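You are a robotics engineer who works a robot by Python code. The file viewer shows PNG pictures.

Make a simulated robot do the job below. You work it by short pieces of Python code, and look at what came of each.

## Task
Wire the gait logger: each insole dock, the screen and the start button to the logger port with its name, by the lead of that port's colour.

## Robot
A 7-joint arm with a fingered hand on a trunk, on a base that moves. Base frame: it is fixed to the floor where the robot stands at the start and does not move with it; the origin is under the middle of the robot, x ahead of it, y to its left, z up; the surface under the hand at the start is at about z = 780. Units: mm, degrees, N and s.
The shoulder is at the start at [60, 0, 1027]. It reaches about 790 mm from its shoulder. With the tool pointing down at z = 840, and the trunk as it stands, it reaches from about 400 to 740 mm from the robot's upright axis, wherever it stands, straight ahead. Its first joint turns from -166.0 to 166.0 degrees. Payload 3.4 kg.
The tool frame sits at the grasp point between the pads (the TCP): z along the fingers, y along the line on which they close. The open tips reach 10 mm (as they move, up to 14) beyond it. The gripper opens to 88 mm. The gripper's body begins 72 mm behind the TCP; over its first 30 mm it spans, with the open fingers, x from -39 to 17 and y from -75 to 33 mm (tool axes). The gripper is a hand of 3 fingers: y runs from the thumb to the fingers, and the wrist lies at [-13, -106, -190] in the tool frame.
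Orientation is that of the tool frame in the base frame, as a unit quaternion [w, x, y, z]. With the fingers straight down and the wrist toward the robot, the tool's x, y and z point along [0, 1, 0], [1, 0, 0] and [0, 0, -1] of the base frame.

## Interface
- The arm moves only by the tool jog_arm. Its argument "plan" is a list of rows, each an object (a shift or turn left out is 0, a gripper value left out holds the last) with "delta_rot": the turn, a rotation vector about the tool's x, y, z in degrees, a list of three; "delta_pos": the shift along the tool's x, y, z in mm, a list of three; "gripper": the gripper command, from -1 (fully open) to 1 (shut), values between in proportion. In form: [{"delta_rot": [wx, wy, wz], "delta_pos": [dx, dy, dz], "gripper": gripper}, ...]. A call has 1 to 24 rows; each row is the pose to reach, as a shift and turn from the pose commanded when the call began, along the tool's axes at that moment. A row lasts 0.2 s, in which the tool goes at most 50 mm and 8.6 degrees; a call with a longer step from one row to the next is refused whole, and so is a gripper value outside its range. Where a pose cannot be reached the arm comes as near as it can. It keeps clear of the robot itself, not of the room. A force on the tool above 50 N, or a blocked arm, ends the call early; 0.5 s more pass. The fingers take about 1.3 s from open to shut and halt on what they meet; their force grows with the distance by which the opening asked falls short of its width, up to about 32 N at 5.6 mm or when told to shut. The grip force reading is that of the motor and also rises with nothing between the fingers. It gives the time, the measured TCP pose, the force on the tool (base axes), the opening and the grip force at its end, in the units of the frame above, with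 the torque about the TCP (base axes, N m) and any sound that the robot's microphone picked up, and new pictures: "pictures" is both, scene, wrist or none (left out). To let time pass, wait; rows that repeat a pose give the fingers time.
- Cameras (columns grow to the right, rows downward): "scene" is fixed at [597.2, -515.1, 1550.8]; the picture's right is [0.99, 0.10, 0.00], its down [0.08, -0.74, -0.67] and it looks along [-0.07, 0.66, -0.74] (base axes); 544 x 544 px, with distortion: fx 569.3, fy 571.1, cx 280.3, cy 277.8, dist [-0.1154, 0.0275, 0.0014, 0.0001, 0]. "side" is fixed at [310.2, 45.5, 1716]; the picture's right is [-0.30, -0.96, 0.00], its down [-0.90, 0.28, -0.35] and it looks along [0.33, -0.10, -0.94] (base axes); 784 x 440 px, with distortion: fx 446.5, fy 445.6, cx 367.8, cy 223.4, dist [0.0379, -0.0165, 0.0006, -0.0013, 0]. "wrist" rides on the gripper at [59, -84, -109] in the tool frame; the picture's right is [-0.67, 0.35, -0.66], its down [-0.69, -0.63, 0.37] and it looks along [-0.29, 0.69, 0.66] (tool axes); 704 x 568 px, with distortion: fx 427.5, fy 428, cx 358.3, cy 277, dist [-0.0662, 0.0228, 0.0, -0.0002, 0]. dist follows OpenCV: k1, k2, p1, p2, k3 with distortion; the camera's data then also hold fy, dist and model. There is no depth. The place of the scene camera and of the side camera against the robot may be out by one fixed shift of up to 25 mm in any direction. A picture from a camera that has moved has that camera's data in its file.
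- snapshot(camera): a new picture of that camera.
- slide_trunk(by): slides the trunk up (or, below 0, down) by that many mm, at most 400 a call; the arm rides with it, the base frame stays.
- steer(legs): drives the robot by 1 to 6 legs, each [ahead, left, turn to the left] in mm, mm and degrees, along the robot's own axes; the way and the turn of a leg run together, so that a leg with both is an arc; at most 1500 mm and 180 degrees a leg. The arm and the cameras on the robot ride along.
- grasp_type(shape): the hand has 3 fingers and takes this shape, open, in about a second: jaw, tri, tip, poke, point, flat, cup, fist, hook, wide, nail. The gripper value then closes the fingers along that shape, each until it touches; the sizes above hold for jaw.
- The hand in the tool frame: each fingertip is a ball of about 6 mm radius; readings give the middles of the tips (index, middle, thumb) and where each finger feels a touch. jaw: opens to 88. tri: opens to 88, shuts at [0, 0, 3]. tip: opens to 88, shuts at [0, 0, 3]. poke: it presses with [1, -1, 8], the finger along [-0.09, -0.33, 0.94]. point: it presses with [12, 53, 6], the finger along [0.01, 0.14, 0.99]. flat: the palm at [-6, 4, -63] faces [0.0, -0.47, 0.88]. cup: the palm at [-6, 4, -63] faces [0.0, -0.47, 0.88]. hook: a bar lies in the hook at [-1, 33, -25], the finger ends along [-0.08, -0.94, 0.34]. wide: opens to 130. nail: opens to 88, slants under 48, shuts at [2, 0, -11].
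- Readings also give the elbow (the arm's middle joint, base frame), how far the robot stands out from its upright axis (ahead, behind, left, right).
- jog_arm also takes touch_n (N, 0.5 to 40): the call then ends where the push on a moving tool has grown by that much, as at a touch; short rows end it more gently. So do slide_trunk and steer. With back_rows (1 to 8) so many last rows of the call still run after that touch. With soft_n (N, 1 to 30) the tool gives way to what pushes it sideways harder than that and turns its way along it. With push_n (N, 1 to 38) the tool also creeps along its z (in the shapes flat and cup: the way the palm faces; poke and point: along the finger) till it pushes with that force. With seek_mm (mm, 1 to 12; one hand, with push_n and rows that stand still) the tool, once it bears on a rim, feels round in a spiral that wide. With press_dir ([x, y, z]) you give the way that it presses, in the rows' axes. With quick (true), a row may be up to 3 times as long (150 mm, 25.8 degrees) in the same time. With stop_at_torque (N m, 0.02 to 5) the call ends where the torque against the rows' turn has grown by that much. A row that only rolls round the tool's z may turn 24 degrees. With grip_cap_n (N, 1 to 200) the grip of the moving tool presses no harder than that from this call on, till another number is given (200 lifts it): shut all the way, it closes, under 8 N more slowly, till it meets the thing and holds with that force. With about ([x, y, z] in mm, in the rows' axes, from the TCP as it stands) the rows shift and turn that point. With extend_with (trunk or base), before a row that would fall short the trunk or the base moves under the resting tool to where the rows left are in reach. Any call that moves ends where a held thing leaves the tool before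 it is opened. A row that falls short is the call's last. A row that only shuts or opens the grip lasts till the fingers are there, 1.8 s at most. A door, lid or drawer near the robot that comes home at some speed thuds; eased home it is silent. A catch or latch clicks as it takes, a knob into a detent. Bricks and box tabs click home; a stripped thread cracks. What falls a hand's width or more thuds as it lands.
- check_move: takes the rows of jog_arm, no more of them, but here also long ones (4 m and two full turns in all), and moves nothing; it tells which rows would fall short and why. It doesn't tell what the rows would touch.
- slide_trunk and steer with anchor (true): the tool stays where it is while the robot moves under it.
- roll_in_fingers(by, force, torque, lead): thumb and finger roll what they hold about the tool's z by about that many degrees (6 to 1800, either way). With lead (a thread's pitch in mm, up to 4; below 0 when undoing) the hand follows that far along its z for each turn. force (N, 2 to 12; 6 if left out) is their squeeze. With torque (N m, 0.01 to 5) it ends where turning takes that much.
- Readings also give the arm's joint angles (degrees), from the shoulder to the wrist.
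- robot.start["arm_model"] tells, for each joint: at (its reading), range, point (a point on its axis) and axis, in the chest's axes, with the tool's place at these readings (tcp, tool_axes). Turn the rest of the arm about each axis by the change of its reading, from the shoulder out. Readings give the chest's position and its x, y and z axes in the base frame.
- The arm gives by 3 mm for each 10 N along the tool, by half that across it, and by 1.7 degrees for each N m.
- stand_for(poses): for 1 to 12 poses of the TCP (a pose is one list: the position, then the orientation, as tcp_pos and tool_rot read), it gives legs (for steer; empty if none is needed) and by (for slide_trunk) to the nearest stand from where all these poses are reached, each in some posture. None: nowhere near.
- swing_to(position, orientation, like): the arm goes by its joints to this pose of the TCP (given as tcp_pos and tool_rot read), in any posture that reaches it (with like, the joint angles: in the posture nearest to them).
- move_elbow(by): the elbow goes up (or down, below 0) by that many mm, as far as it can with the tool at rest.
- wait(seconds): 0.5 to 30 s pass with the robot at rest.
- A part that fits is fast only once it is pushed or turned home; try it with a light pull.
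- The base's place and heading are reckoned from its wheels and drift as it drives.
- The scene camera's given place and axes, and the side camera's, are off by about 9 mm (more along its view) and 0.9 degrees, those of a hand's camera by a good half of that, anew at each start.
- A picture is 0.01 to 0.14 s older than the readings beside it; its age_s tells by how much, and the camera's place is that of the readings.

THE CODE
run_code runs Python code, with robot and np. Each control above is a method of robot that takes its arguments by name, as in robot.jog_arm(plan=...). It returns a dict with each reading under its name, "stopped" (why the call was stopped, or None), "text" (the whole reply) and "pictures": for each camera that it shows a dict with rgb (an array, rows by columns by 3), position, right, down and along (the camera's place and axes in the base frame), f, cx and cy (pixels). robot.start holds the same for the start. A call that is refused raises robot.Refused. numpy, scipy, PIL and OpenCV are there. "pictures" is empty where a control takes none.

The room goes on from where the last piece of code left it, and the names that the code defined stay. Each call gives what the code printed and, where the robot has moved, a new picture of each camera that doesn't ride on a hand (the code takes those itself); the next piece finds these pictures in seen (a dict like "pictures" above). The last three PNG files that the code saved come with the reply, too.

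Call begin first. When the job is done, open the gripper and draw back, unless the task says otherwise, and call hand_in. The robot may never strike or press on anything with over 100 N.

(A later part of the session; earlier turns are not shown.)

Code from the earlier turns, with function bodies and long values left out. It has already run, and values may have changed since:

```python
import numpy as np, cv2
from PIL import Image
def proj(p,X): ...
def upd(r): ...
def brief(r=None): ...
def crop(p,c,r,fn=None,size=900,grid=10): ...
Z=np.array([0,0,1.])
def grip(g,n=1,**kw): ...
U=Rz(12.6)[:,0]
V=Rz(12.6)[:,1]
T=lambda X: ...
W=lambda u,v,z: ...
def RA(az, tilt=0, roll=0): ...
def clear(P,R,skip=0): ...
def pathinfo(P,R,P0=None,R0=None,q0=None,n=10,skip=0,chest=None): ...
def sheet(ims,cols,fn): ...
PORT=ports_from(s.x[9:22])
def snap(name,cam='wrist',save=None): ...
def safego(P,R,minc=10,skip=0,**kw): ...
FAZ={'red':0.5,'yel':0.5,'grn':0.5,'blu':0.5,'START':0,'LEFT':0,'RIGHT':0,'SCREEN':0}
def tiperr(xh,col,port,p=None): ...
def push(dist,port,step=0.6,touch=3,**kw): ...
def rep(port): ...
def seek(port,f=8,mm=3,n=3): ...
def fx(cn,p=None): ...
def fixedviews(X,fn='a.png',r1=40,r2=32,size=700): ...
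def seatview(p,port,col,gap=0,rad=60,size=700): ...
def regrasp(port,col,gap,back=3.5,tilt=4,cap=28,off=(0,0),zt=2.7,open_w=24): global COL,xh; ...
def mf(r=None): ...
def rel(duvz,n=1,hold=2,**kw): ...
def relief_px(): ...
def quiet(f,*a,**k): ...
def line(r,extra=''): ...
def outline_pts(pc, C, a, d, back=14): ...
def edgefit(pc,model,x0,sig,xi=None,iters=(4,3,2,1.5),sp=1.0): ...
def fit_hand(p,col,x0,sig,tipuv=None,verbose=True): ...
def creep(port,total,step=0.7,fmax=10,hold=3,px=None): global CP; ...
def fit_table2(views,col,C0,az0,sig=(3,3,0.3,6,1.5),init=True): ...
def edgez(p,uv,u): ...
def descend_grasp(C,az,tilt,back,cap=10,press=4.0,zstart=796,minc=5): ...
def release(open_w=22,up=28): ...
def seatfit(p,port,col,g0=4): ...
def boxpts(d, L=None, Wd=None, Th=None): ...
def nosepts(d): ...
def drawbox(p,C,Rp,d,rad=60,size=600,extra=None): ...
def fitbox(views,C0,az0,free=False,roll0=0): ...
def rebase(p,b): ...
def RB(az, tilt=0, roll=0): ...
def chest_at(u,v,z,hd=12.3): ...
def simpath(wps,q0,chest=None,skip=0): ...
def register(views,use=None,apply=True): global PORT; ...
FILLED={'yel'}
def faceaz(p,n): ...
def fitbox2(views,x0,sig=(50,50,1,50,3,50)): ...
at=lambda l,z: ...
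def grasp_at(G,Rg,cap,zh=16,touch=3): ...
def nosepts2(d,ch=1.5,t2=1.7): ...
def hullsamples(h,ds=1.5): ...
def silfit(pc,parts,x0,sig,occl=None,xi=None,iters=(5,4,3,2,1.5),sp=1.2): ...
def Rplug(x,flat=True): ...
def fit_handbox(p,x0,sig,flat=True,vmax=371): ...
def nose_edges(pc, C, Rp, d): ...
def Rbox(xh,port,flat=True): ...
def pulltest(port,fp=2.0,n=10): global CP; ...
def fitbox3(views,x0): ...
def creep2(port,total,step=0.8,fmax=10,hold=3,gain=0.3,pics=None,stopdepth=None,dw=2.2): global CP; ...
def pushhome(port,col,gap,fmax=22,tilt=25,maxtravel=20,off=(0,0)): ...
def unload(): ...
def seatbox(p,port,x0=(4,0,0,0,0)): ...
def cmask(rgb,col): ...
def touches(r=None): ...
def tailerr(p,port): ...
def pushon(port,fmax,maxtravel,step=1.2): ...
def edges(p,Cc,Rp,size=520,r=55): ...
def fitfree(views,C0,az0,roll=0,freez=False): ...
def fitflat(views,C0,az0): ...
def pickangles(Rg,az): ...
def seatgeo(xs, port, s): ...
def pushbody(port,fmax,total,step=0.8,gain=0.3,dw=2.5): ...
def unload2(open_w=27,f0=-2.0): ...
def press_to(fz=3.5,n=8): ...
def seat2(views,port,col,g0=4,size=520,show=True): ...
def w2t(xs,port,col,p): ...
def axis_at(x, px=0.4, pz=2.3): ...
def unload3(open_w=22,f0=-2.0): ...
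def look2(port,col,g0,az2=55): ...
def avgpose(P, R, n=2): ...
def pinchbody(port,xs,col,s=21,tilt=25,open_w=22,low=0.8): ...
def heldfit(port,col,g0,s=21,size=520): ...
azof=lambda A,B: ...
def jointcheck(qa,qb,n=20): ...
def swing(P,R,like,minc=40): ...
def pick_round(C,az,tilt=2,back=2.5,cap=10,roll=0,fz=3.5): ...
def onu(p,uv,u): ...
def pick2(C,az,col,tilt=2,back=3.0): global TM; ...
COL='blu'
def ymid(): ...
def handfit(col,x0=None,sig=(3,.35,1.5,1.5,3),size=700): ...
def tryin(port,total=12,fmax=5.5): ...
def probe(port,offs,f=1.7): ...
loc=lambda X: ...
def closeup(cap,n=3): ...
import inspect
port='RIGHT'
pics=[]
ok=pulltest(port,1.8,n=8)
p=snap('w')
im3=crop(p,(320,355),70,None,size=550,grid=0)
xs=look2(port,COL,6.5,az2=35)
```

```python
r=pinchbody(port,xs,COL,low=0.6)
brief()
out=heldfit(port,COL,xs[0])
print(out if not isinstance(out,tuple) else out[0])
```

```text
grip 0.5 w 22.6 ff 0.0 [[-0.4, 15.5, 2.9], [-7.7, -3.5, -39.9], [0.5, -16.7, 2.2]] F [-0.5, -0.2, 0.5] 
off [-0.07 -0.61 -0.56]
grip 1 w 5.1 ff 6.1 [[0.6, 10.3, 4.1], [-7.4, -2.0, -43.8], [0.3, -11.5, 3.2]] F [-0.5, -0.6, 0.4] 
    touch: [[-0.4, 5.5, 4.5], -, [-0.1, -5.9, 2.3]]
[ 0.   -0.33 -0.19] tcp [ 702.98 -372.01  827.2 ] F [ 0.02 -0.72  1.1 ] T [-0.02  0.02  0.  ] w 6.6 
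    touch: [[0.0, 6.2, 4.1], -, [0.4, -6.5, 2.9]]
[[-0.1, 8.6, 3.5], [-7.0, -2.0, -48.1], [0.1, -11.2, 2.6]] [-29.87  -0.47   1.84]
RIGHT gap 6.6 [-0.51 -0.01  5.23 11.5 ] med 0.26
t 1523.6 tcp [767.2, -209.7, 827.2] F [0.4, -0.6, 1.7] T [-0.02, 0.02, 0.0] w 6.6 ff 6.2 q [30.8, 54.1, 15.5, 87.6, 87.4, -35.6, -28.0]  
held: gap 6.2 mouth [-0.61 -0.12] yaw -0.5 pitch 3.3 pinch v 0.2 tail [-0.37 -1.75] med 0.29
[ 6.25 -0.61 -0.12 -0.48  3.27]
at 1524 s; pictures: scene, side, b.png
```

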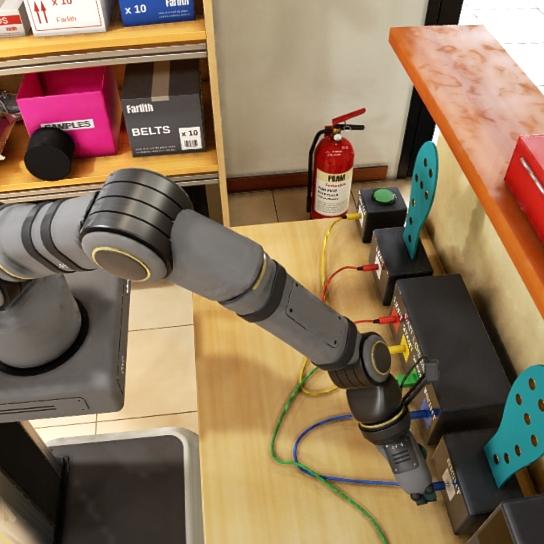

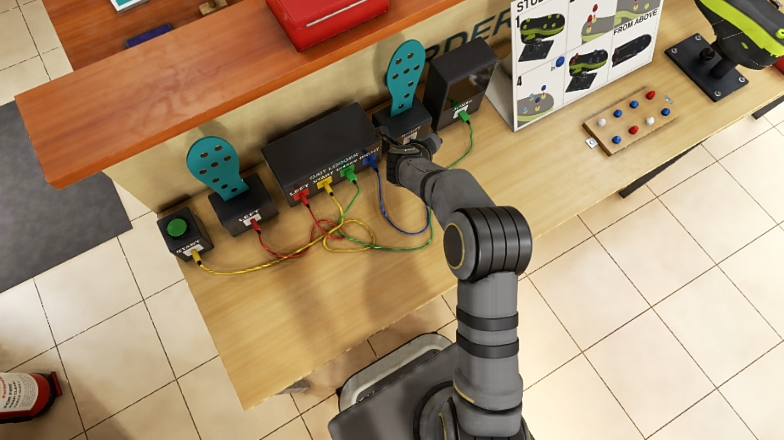

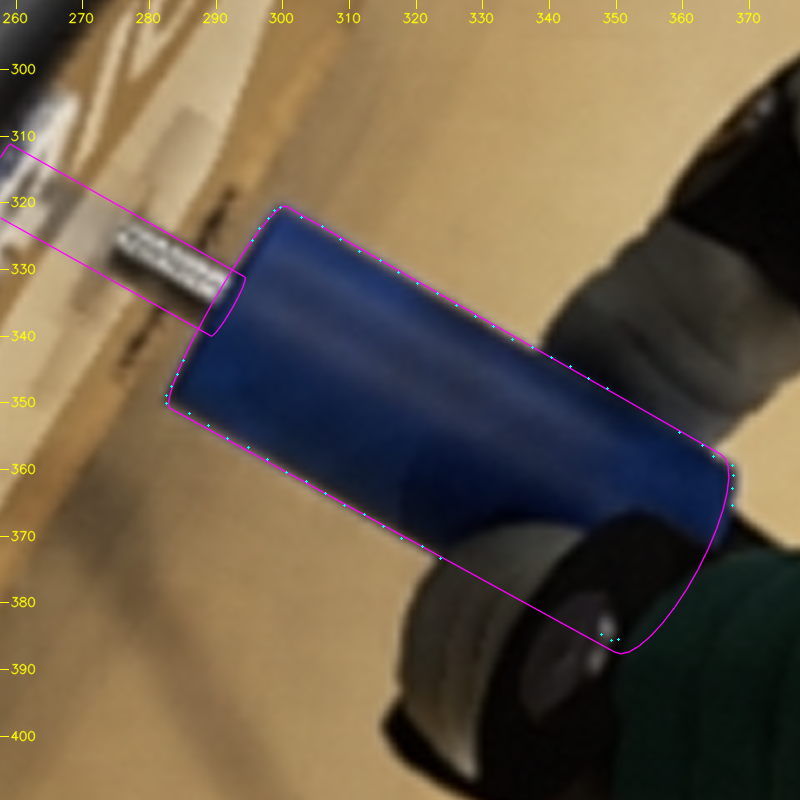

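```python
r=rel((0,0.2,1.0),n=1,hold=2)
r=closeup(17)
brief(); print(touches())
out=heldfit(port,COL,6.5)
```

```text
[0.  0.2 1. ] tcp [ 702.9  -371.89  827.8 ] F [ 0.32 -0.37  0.4 ] T [-0.01  0.    0.01] w 6.6 
    touch: [[0.8, 5.9, 3.4], -, [0.5, -5.7, 2.4]]
grip 1 w 6.7 ff 16.7 [[1.7, 8.1, 3.1], [-6.9, -1.9, -49.1], [1.6, -10.3, 2.1]] F [-0.7, -0.1, -0.5] 
    touch: [[2.2, 5.1, 4.0], -, [-0.1, -5.8, 3.0]]
t 1525.0 tcp [767.1, -210.2, 826.5] F [-0.7, -0.1, -0.5] T [-0.01, 0.02, -0.03] w 6.7 ff 16.7 q [30.8, 53.9, 15.6, 87.7, 87.6, -35.6, -28.2]  
[[2.2, 5.1, 4.0], None, [-0.1, -5.8, 3.0]]
held: gap 7.0 mouth [-0.02 -0.84] yaw -0.6 pitch 2.2 pinch v 0.3 tail [ 0.28 -2.  ] med 0.50
at 1525 s; pictures: scene, side
```

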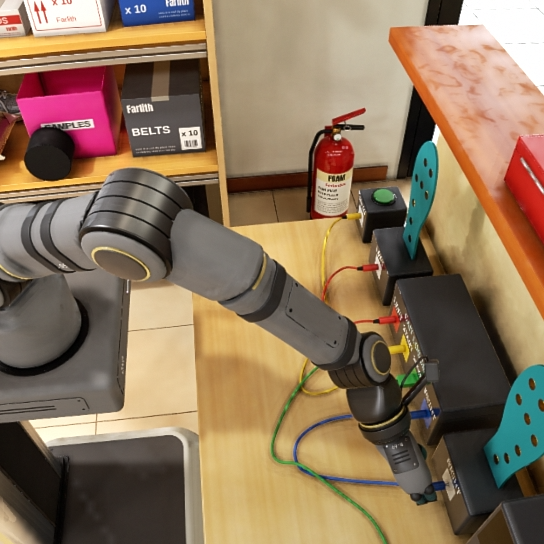

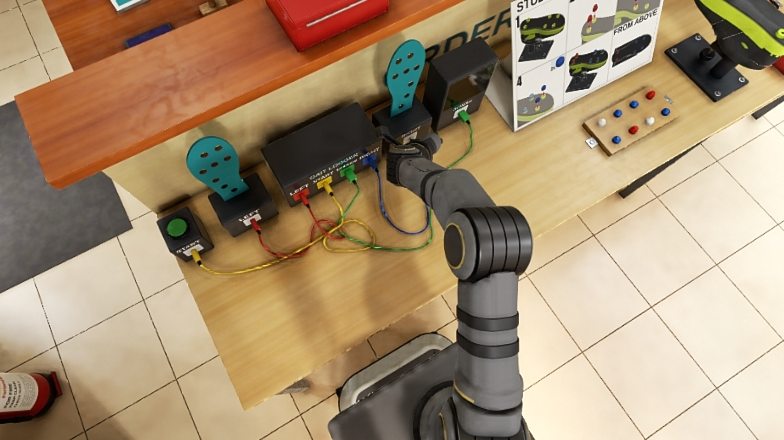

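```python
quiet(rel,(0,0,0.4),n=1,hold=1)
r=pushbody(port,14.8,17,step=1.0,dw=2.8)
brief()
```

```text
[-30.59  -0.22   3.01] F [-3.62 -0.66 -0.33] 6.4 
[-30.23  -0.41   2.81] F [-4.4  -1.04 -0.16] 6.4 
[-28.38  -0.45   2.78] F [-6.17 -0.86 -0.16] 6.4 
[-27.98  -1.05   2.68] F [-7.46 -0.39 -0.2 ] 6.4 
[-28.33  -1.32   3.34] F [-7.6  -0.53 -0.12] 6.4 
[-28.46  -2.16   2.87] F [-9.44 -0.43 -0.43] 6.4 
[-27.4   -1.82   2.56] F [-10.13  -0.87   0.05] 6.3 
[-27.19  -1.6    2.75] F [-10.47   0.28   0.51] 5.9 
[-26.54  -1.58   3.08] F [-11.53   0.33   0.4 ] 5.9 
[-23.75  -1.39   3.74] F [-9.8   0.1   0.79] 5.9 
[-22.89  -1.85   3.23] F [-9.57  0.01  0.07] 5.9 
[-22.66  -1.76   3.39] F [-10.35   0.15   0.15] 5.9 
[-21.97  -2.05   2.92] F [-12.9   1.    0. ] 5.9 
[-21.89  -2.02   2.87] F [-13.19   1.46  -0.18] 6.0 
[-21.62  -1.78   2.85] F [-15.19   0.69   0.25] 6.1 
    touch: [[-0.1, 6.9, 4.8], -, [0.1, -6.2, 3.5]]
t 1539.0 tcp [775.9, -208.5, 827.4] F [-14.9, -3.3, 0.1] T [0.02, 0.04, 0.03] w 6.1 ff 17.1 q [30.6, 55.5, 16.3, 84.3, 89.9, -36.4, -31.9]
at 1539 s; pictures: scene, side, a.png
```

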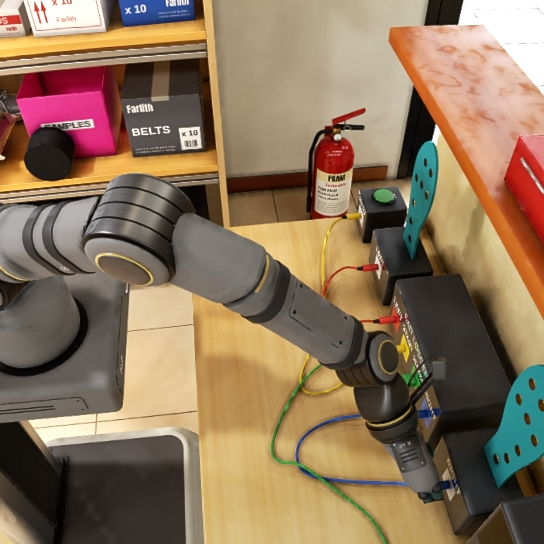

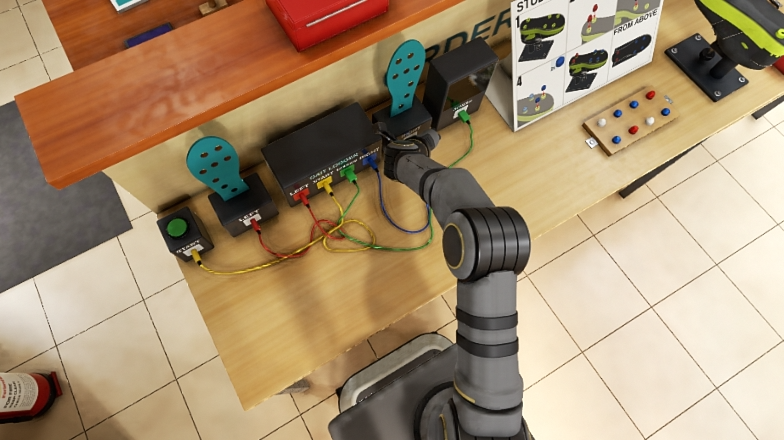

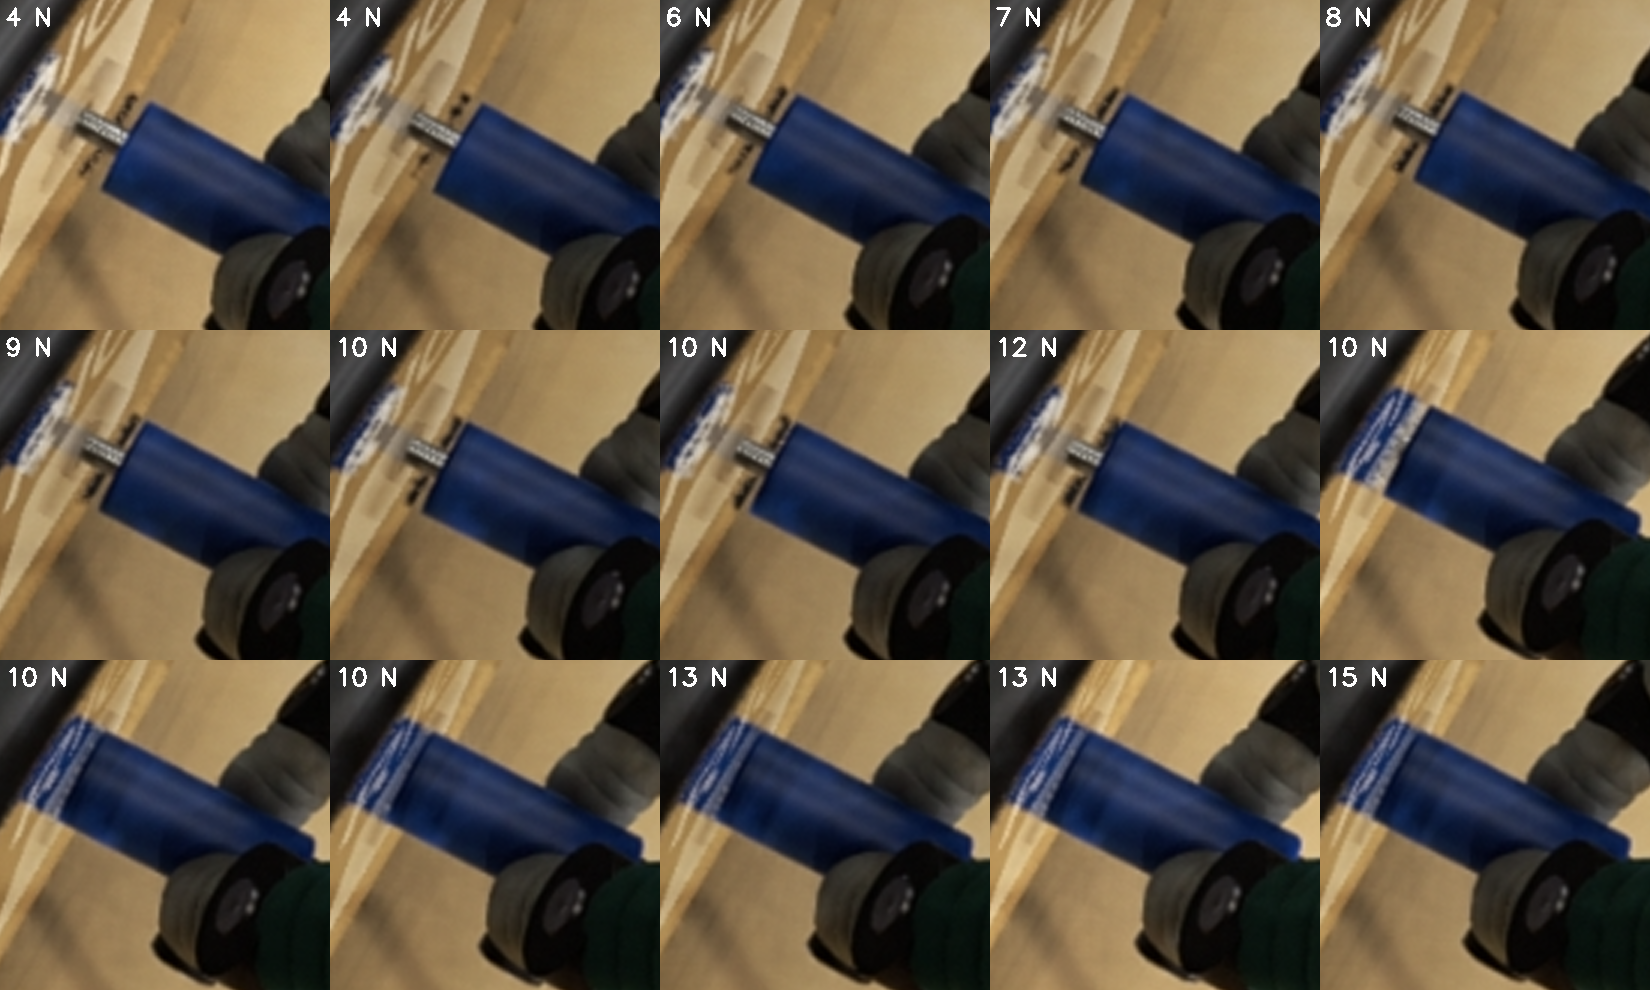

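```python
unload3()
rel((-6,0,28),n=4,hold=0)
xs=look2(port,COL,0.5,az2=35)
FILLED.add('RIGHT')
p=snap('w',save='b.png')
```

```text
F [-1.27 -0.45  0.46]
grip 0.5 w 23.2 ff 0.1 [[0.2, 18.0, 3.3], [-6.8, -4.7, -39.5], [-0.8, -17.8, 2.8]] F [0.1, 0.1, -0.3] 
[-6  0 28] tcp [ 701.88 -370.94  856.7 ] F [ 0.17 -0.14  0.5 ] T [0.03 0.   0.05] w 23.1 
RIGHT gap 0.9 mouth [ 0.1  -0.15] yaw -2.2 pitch -3.4 cost 0.9
at 1548 s; pictures: scene, side, a.png, b.png
```

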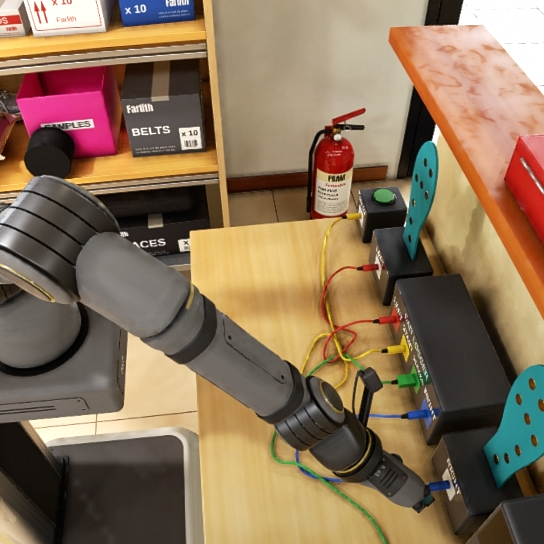

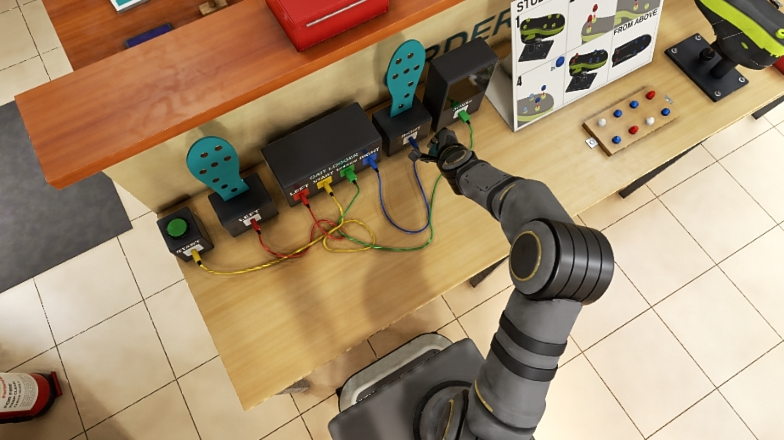

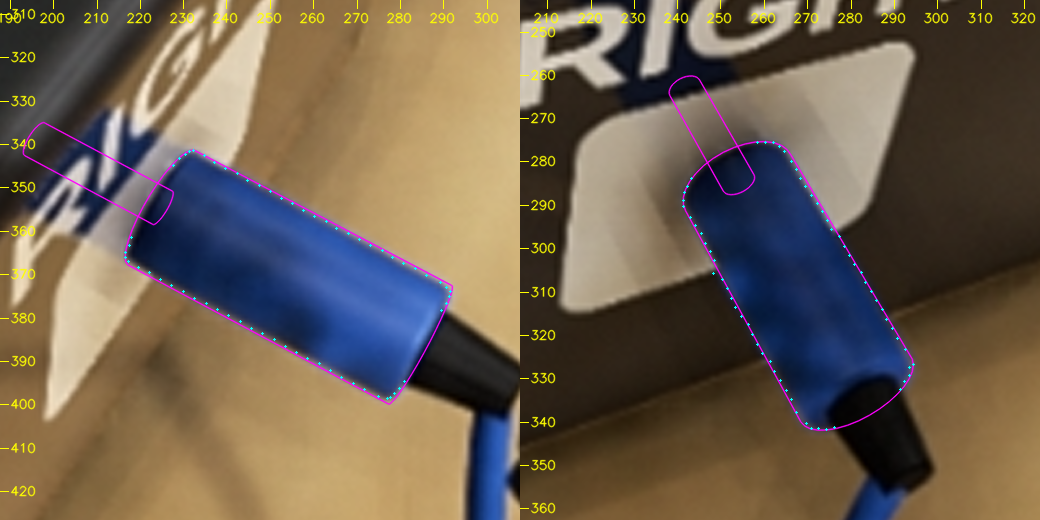

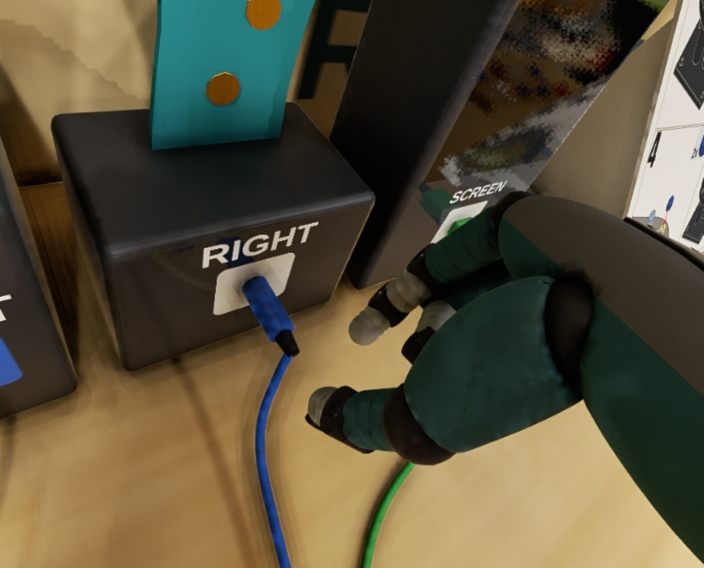

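```python
for k in PORT: print(k,T(PORT[k]),FAZ[k])
for k in ['SCREEN','RIGHT','blu','grn','yel','red','LEFT','START']:
    try:
        P=PORT[k]-U*47+Z*40;R=RA(FAZ[k],25)
        print(k,pathinfo(P,R),clear(P,R))
    except Exception as e: print(k,e)
```

```text
red [730.6  -89.74 825.36] 0.5242459881982515
yel [ 731.05 -147.69  825.36] 0.5242459881982515
grn [ 731.5  -205.64  825.36] 0.5242459881982515
blu [ 731.94 -263.58  825.36] 0.5242459881982515
START [728.69 163.23 825.36] 0.5242459881982515
LEFT [729.74  28.23 825.36] 0.5242459881982515
RIGHT [ 732.85 -371.53  825.36] 0.5242459881982515
SCREEN [ 733.82 -511.79  825.36] 0.5242459881982515
SCREEN (array([  3.99,  70.66, -54.08,  72.03,  61.72,  21.29,  32.3 ]), np.float64(0.0), (np.float64(34.1), 'screen', 13)) (np.float64(34.1), 'screen', 13)
RIGHT (array([ 32.96,  45.16,  16.54,  95.25,  89.93, -34.83, -30.25]), np.float64(0.0), (np.float64(31.2), 'Rdock', 0)) (np.float64(31.2), 'Rdock', 0)
blu (array([ 26.98,  43.22,  25.74, 102.63,  88.69, -47.58, -19.81]), np.float64(0.0), (np.float64(30.2), 'logger', 0)) (np.float64(30.2), 'logger', 0)
grn (array([ 22.34,  44.15,  29.92, 103.21,  90.41, -54.41, -16.15]), np.float64(0.0), (np.float64(30.6), 'logger', 0)) (np.float64(30.6), 'logger', 0)
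yel (array([ 16.78,  46.36,  33.48, 101.44,  92.67, -61.17, -13.36]), np.float64(0.0), (np.float64(31.1), 'logger', 0)) (np.float64(31.1), 'logger', 0)
red (array([ 10.39,  49.7 ,  36.33,  97.31,  94.94, -67.77, -11.38]), np.float64(0.0), (np.float64(31.5), 'logger', 0)) (np.float64(31.5), 'logger', 0)
LEFT (array([ -5.02,  59.56,  40.03,  81.11,  98.37, -80.37, -10.52]), np.float64(0.0), (np.float64(32.4), 'Ldock', 0)) (np.float64(32.4), 'Ldock', 0)
START (array([-29.94,  78.92,  41.47,  38.92,  98.39, -93.53, -21.05]), np.float64(0.0), (np.float64(33.4), 'start', 0)) (np.float64(33.4), 'start', 0)
at 1548 s; pictures: none, as the robot has not moved
```

```python
ims=[]
def shot(k,P=None,R=None):
    P=PORT[k]-U*47+Z*40 if P is None else P; R=RA(FAZ[k],25) if R is None else R
    safego(P,R,verbose=False,minc=10,step=25)
    p=snap('fin_'+k)
    uv=np.ravel(proj(p,PORT[k]-U*12))
    im=np.array(crop(p,(int(uv[0]),int(uv[1])),62,None,size=420,grid=0)).copy()
    cv2.putText(im,k,(5,28),0,0.9,(255,255,255),2)
    return p,im
p,im=shot('RIGHT'); ims.append(im)
p,im=shot('SCREEN',P=PORT['RIGHT']-U*47+Z*40-V*55); ims.append(im)
Image.fromarray(p['rgb']).save('b.png')
brief()
p,im=shot('blu'); ims.append(im)
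p,im=shot('grn'); ims.append(im)
sheet(ims,4,'a.png')
brief()
```

```text
t 1551.2 tcp [761.8, -266.4, 865.2] F [0.1, 0.1, 0.3] T [0.02, -0.02, 0.02] w 23.1 ff 0.1 q [35.7, 48.2, 12.5, 88.1, 95.4, -29.2, -40.0]  
t 1554.2 tcp [711.4, -53.3, 866.6] F [0.0, 0.5, -0.1] T [-0.01, -0.03, 0.01] w 23.1 ff 0.0 q [13.6, 41.3, 19.1, 103.4, 95.9, -48.7, -16.3]
at 1554 s; pictures: scene, side, b.png, a.png
```

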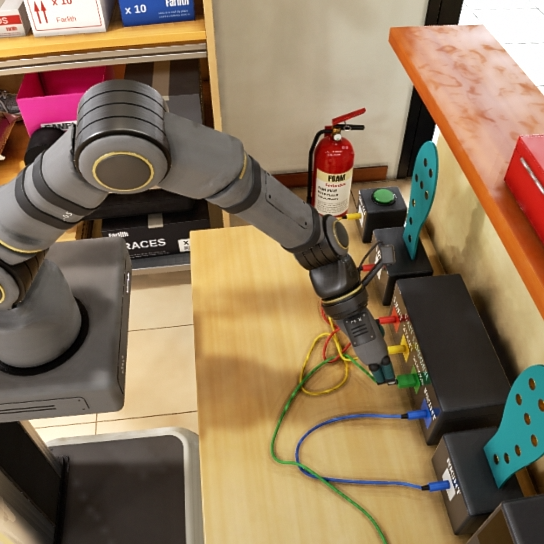

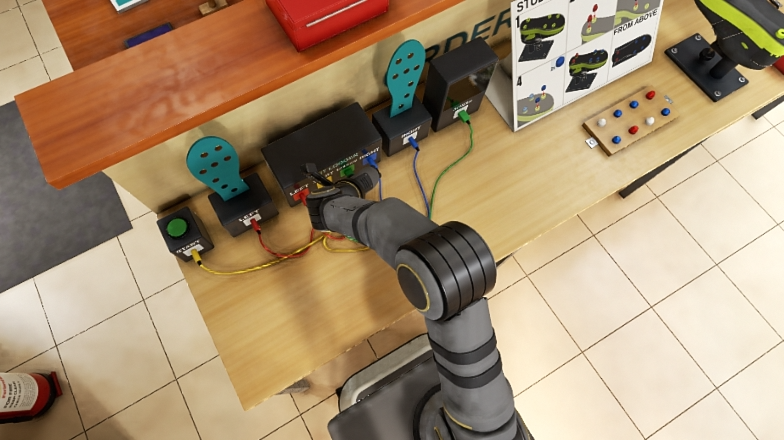

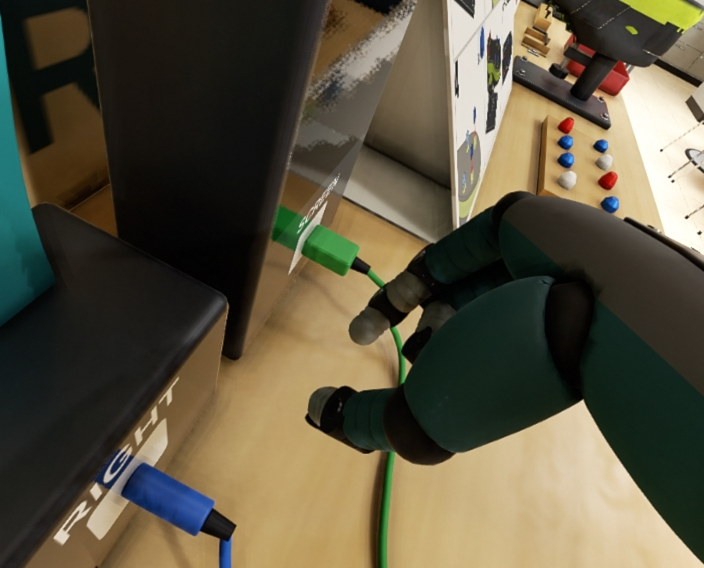

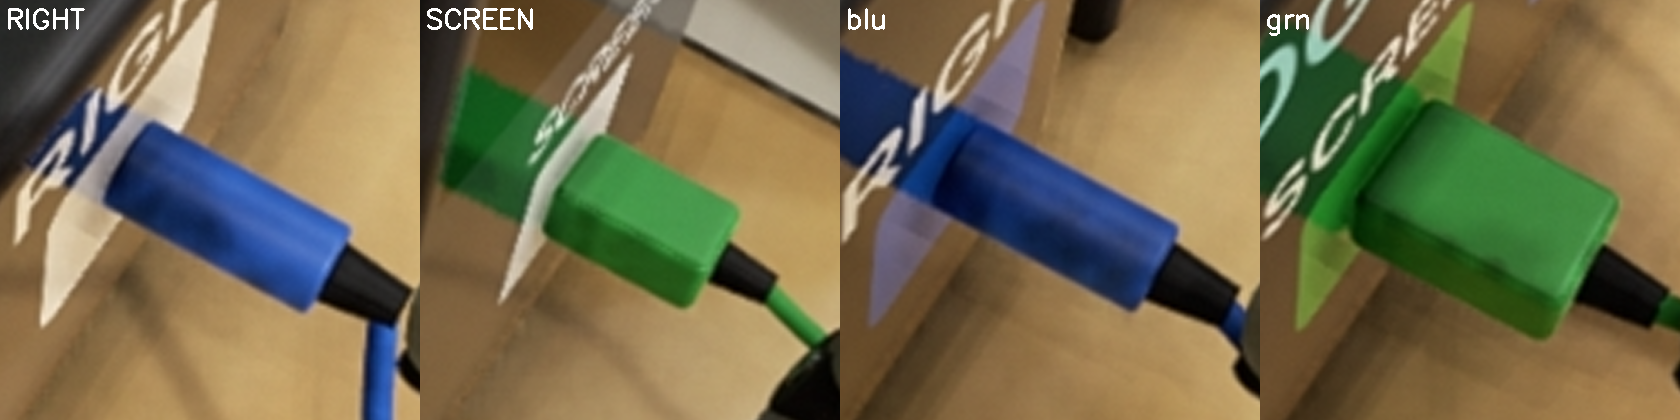

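```python
ims2=[]
for k in ['yel','red','LEFT']:
    p,im=shot(k); ims2.append(im); brief()
P=PORT['START']-U*55+Z*42-V*25
print(pathinfo(P,RA(FAZ['START'],25)))
p,im=shot('START',P=P); ims2.append(im); brief()
Image.fromarray(p['rgb']).save('b.png')
sheet(ims2,4,'a.png')
```

```text
t 1555.4 tcp [699.7, 5.9, 864.5] F [0.1, 0.1, 0.5] T [0.01, 0.0, 0.0] w 23.1 ff 0.1 q [7.3, 43.4, 21.9, 101.0, 99.1, -55.1, -13.8]  
t 1556.4 tcp [686.3, 62.0, 865.2] F [-0.1, 0.1, 0.2] T [0.0, -0.03, 0.01] w 23.1 ff 0.1 q [1.2, 45.9, 24.4, 97.2, 102.3, -61.3, -12.4]  
t 1558.6 tcp [659.7, 175.5, 867.0] F [0.0, -0.4, -0.1] T [0.02, 0.02, 0.01] w 23.1 ff 0.0 q [-11.9, 54.7, 28.4, 81.9, 107.2, -73.3, -12.1]  
(array([-27.87,  68.77,  30.14,  54.51, 109.72, -86.5 , -16.47]), np.float64(0.0), (np.float64(33.8), 'Ldock', 0))
t 1560.1 tcp [627.7, 282.5, 866.8] F [0.0, 0.0, -0.4] T [-0.04, 0.0, -0.03] w 23.1 ff 0.1 q [-27.7, 68.9, 30.4, 54.3, 109.8, -86.8, -17.0]
at 1560 s; pictures: scene, side, b.png, a.png
```

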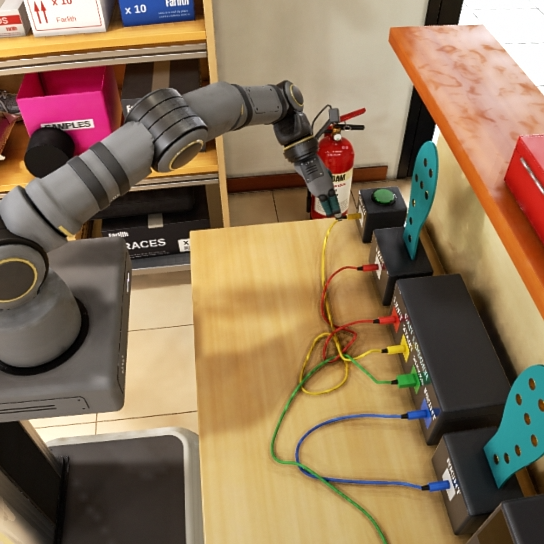

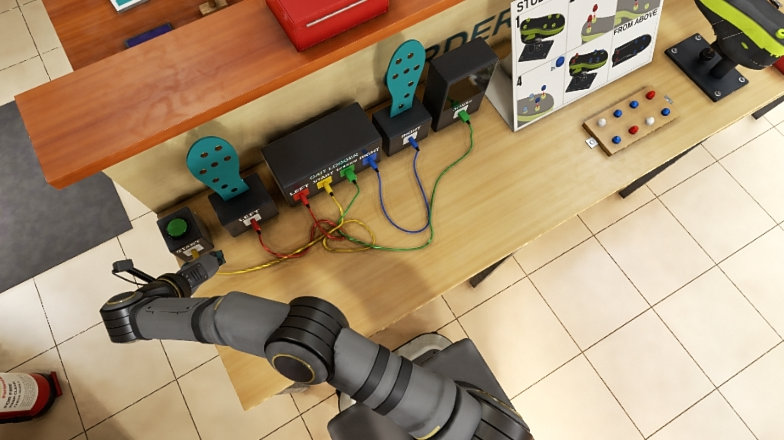

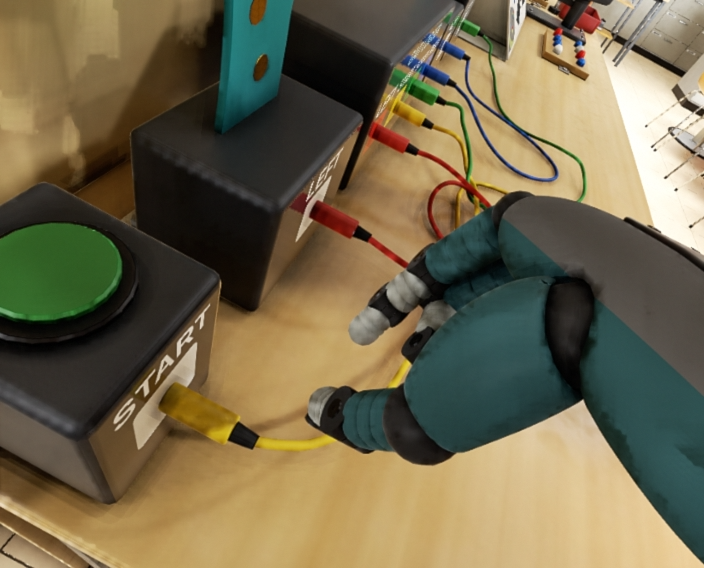

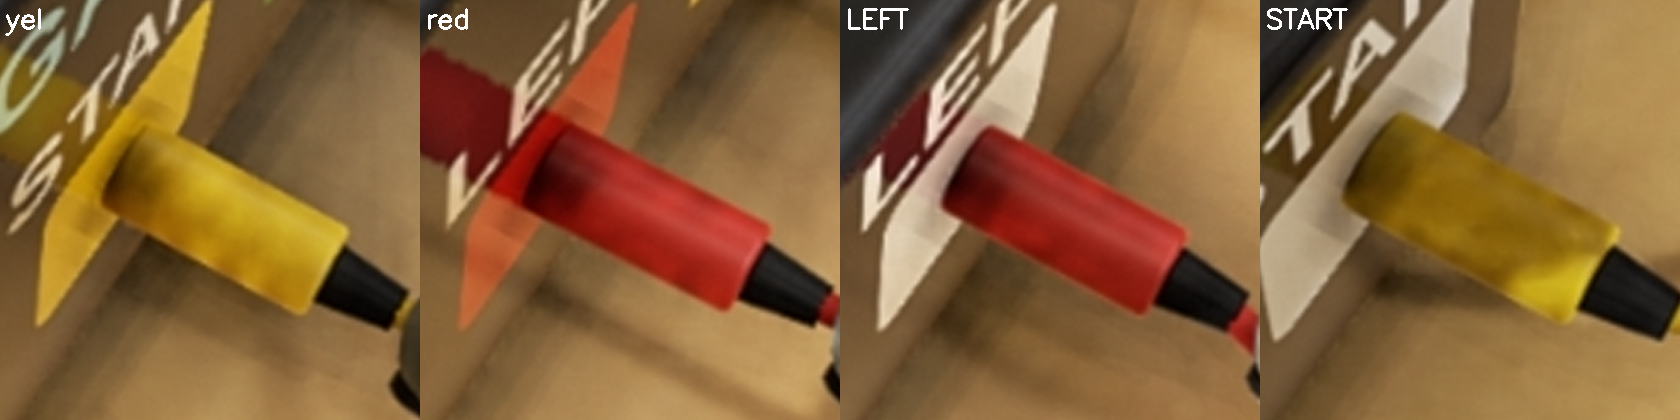

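```python
R=RA(FAZ['START'],25)
for P in [W(620,110,910),W(520,20,960)]:
    print(pathinfo(P,R))
    r=safego(P,R,verbose=False,minc=10,step=30); brief()
upd(robot.grasp_type(shape='jaw'))
grip(-1,n=2,grip_cap_n=200)
upd(robot.wait(seconds=5)); brief()
a=robot.snapshot(camera='side')['pictures']['side']['rgb']; b=robot.start['pictures']['side']['rgb'] if 'side' in robot.start['pictures'] else None
c=robot.snapshot(camera='scene')['pictures']['scene']['rgb']; d=robot.start['pictures']['scene']['rgb']
if b is not None: Image.fromarray(np.vstack([b,a])).resize((1176,1320)).save('a.png')
Image.fromarray(np.hstack([d,c])).resize((1632,816)).save('b.png')
```

```text
(array([-21.2 ,  50.99,  33.78,  81.71, 113.1 , -84.95,  -7.33]), np.float64(0.0), (np.float64(46.3), 'start', 0))
t 1561.3 tcp [580.7, 242.4, 908.2] F [-0.2, 0.0, 0.6] T [-0.01, -0.02, 0.01] w 23.1 ff 0.1 q [-21.1, 51.0, 33.8, 81.9, 112.9, -85.0, -6.9]  
(array([ -7.22,  19.39,  41.23, 120.3 , 123.84, -75.1 ,  -2.9 ]), np.float64(0.0), (np.float64(115.4), 'Ldock', 0))
t 1562.8 tcp [503.0, 131.8, 960.2] F [0.2, 0.0, -1.5] T [0.0, -0.01, 0.01] w 23.1 ff 0.1 q [-6.8, 19.2, 41.5, 120.5, 123.7, -75.1, -2.7]  
grip -1 w 82.8 ff 0.0 [[5.0, 48.5, 1.6], [-8.7, 49.5, 2.8], [-0.2, -49.7, 0.7]] F [0.2, 1.0, -0.1] 
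t 1569.6 tcp [503.1, 131.9, 960.1] F [-0.2, 0.7, 0.4] T [0.01, 0.0, -0.01] w 82.8 ff 0.2 q [-6.9, 19.4, 41.5, 120.3, 123.7, -75.4, -2.8]
at 1570 s; pictures: scene, side, a.png, b.png
```

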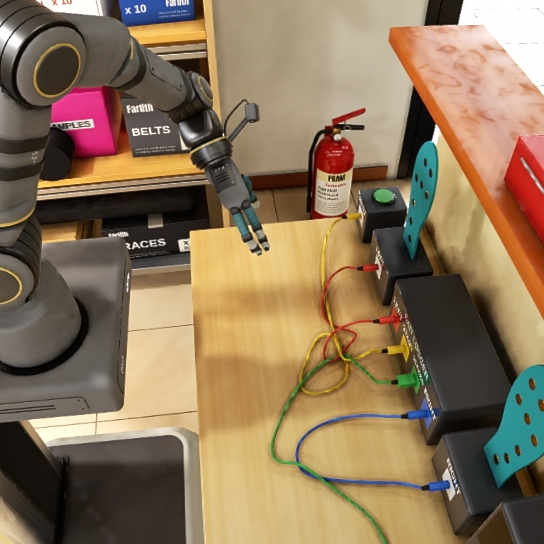

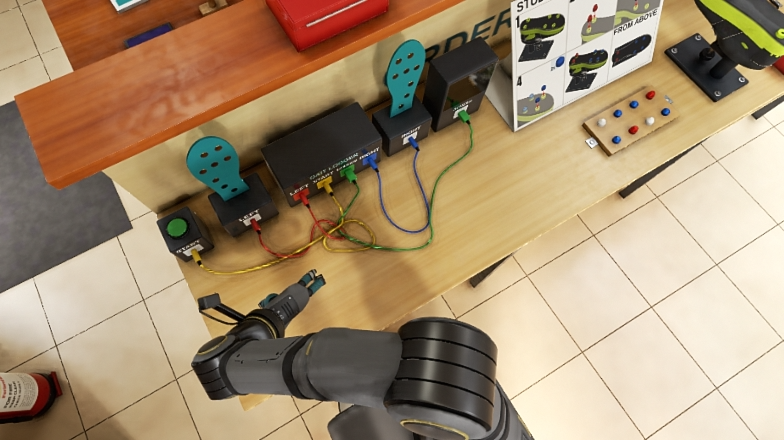

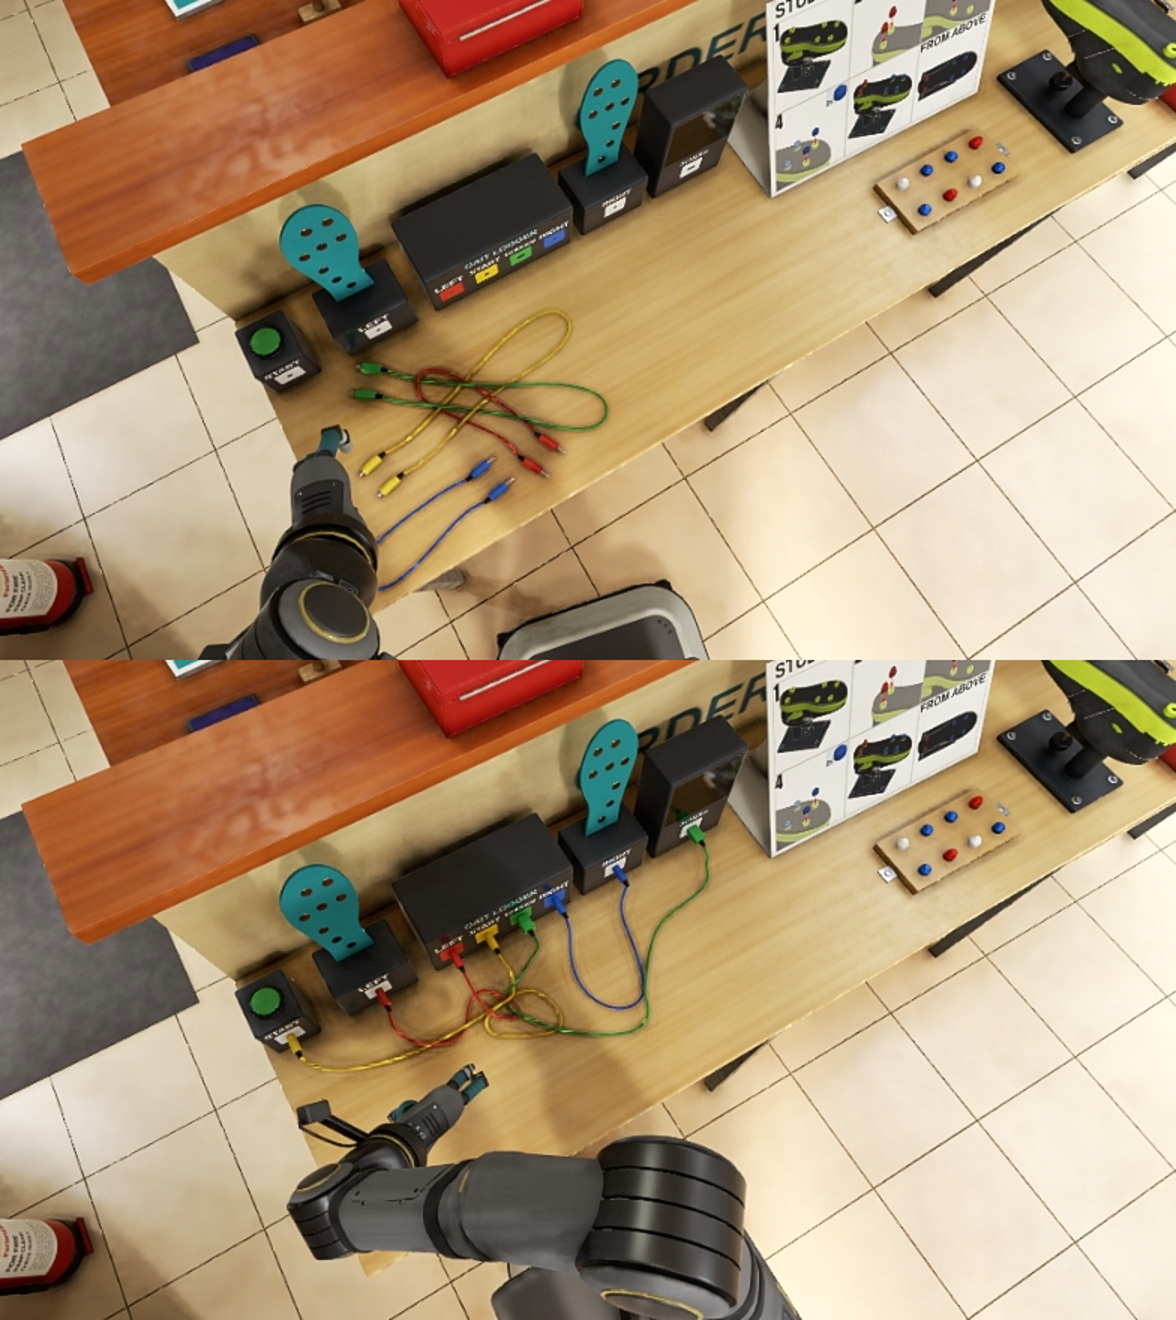

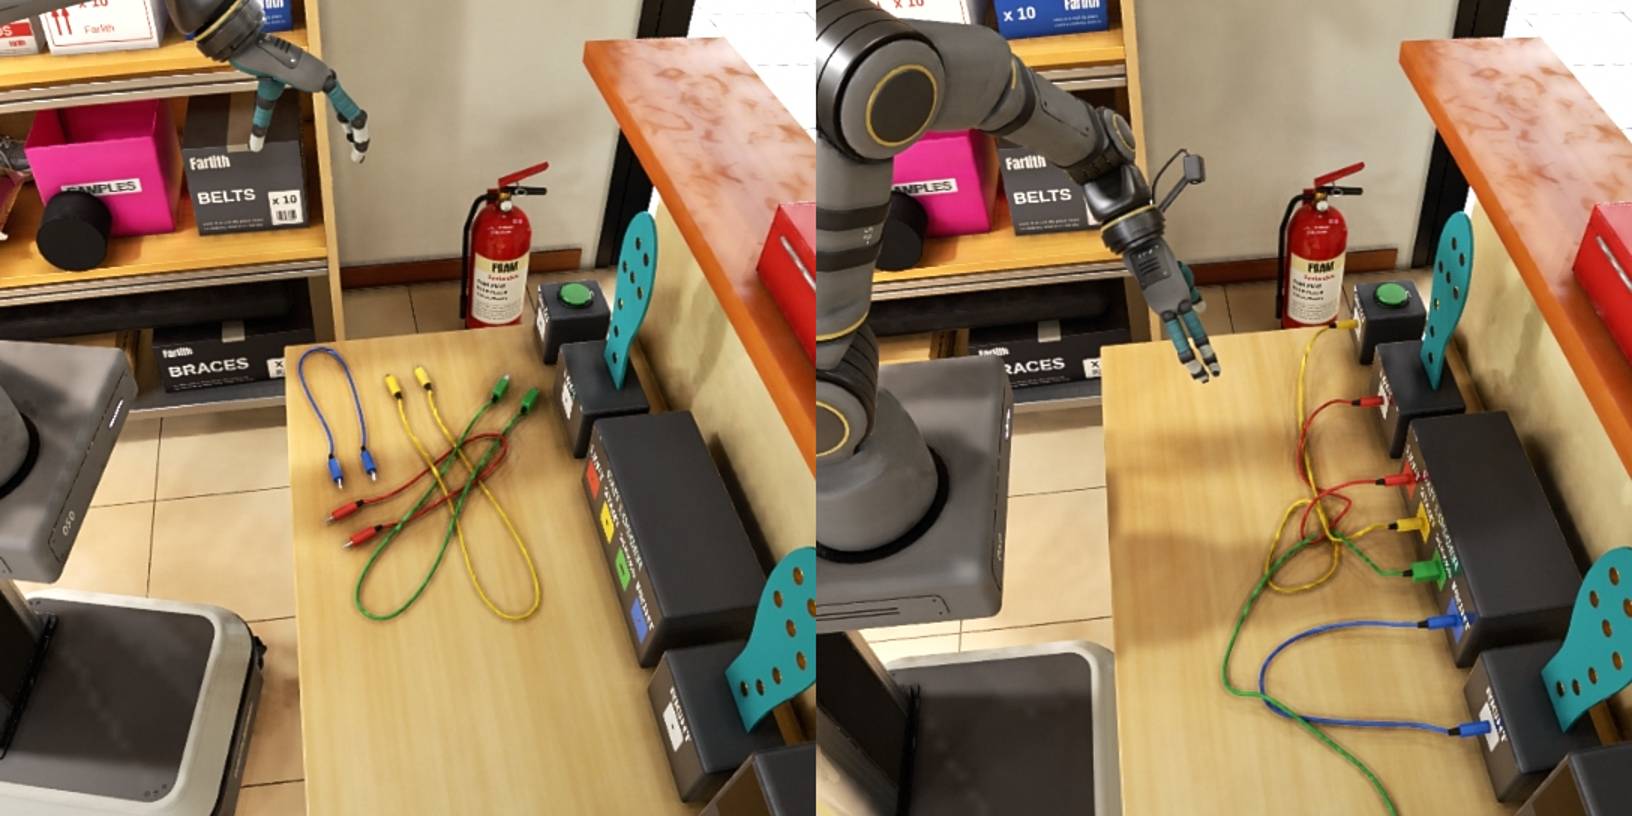

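Request:
hand_in()

```text
Handed in.
```

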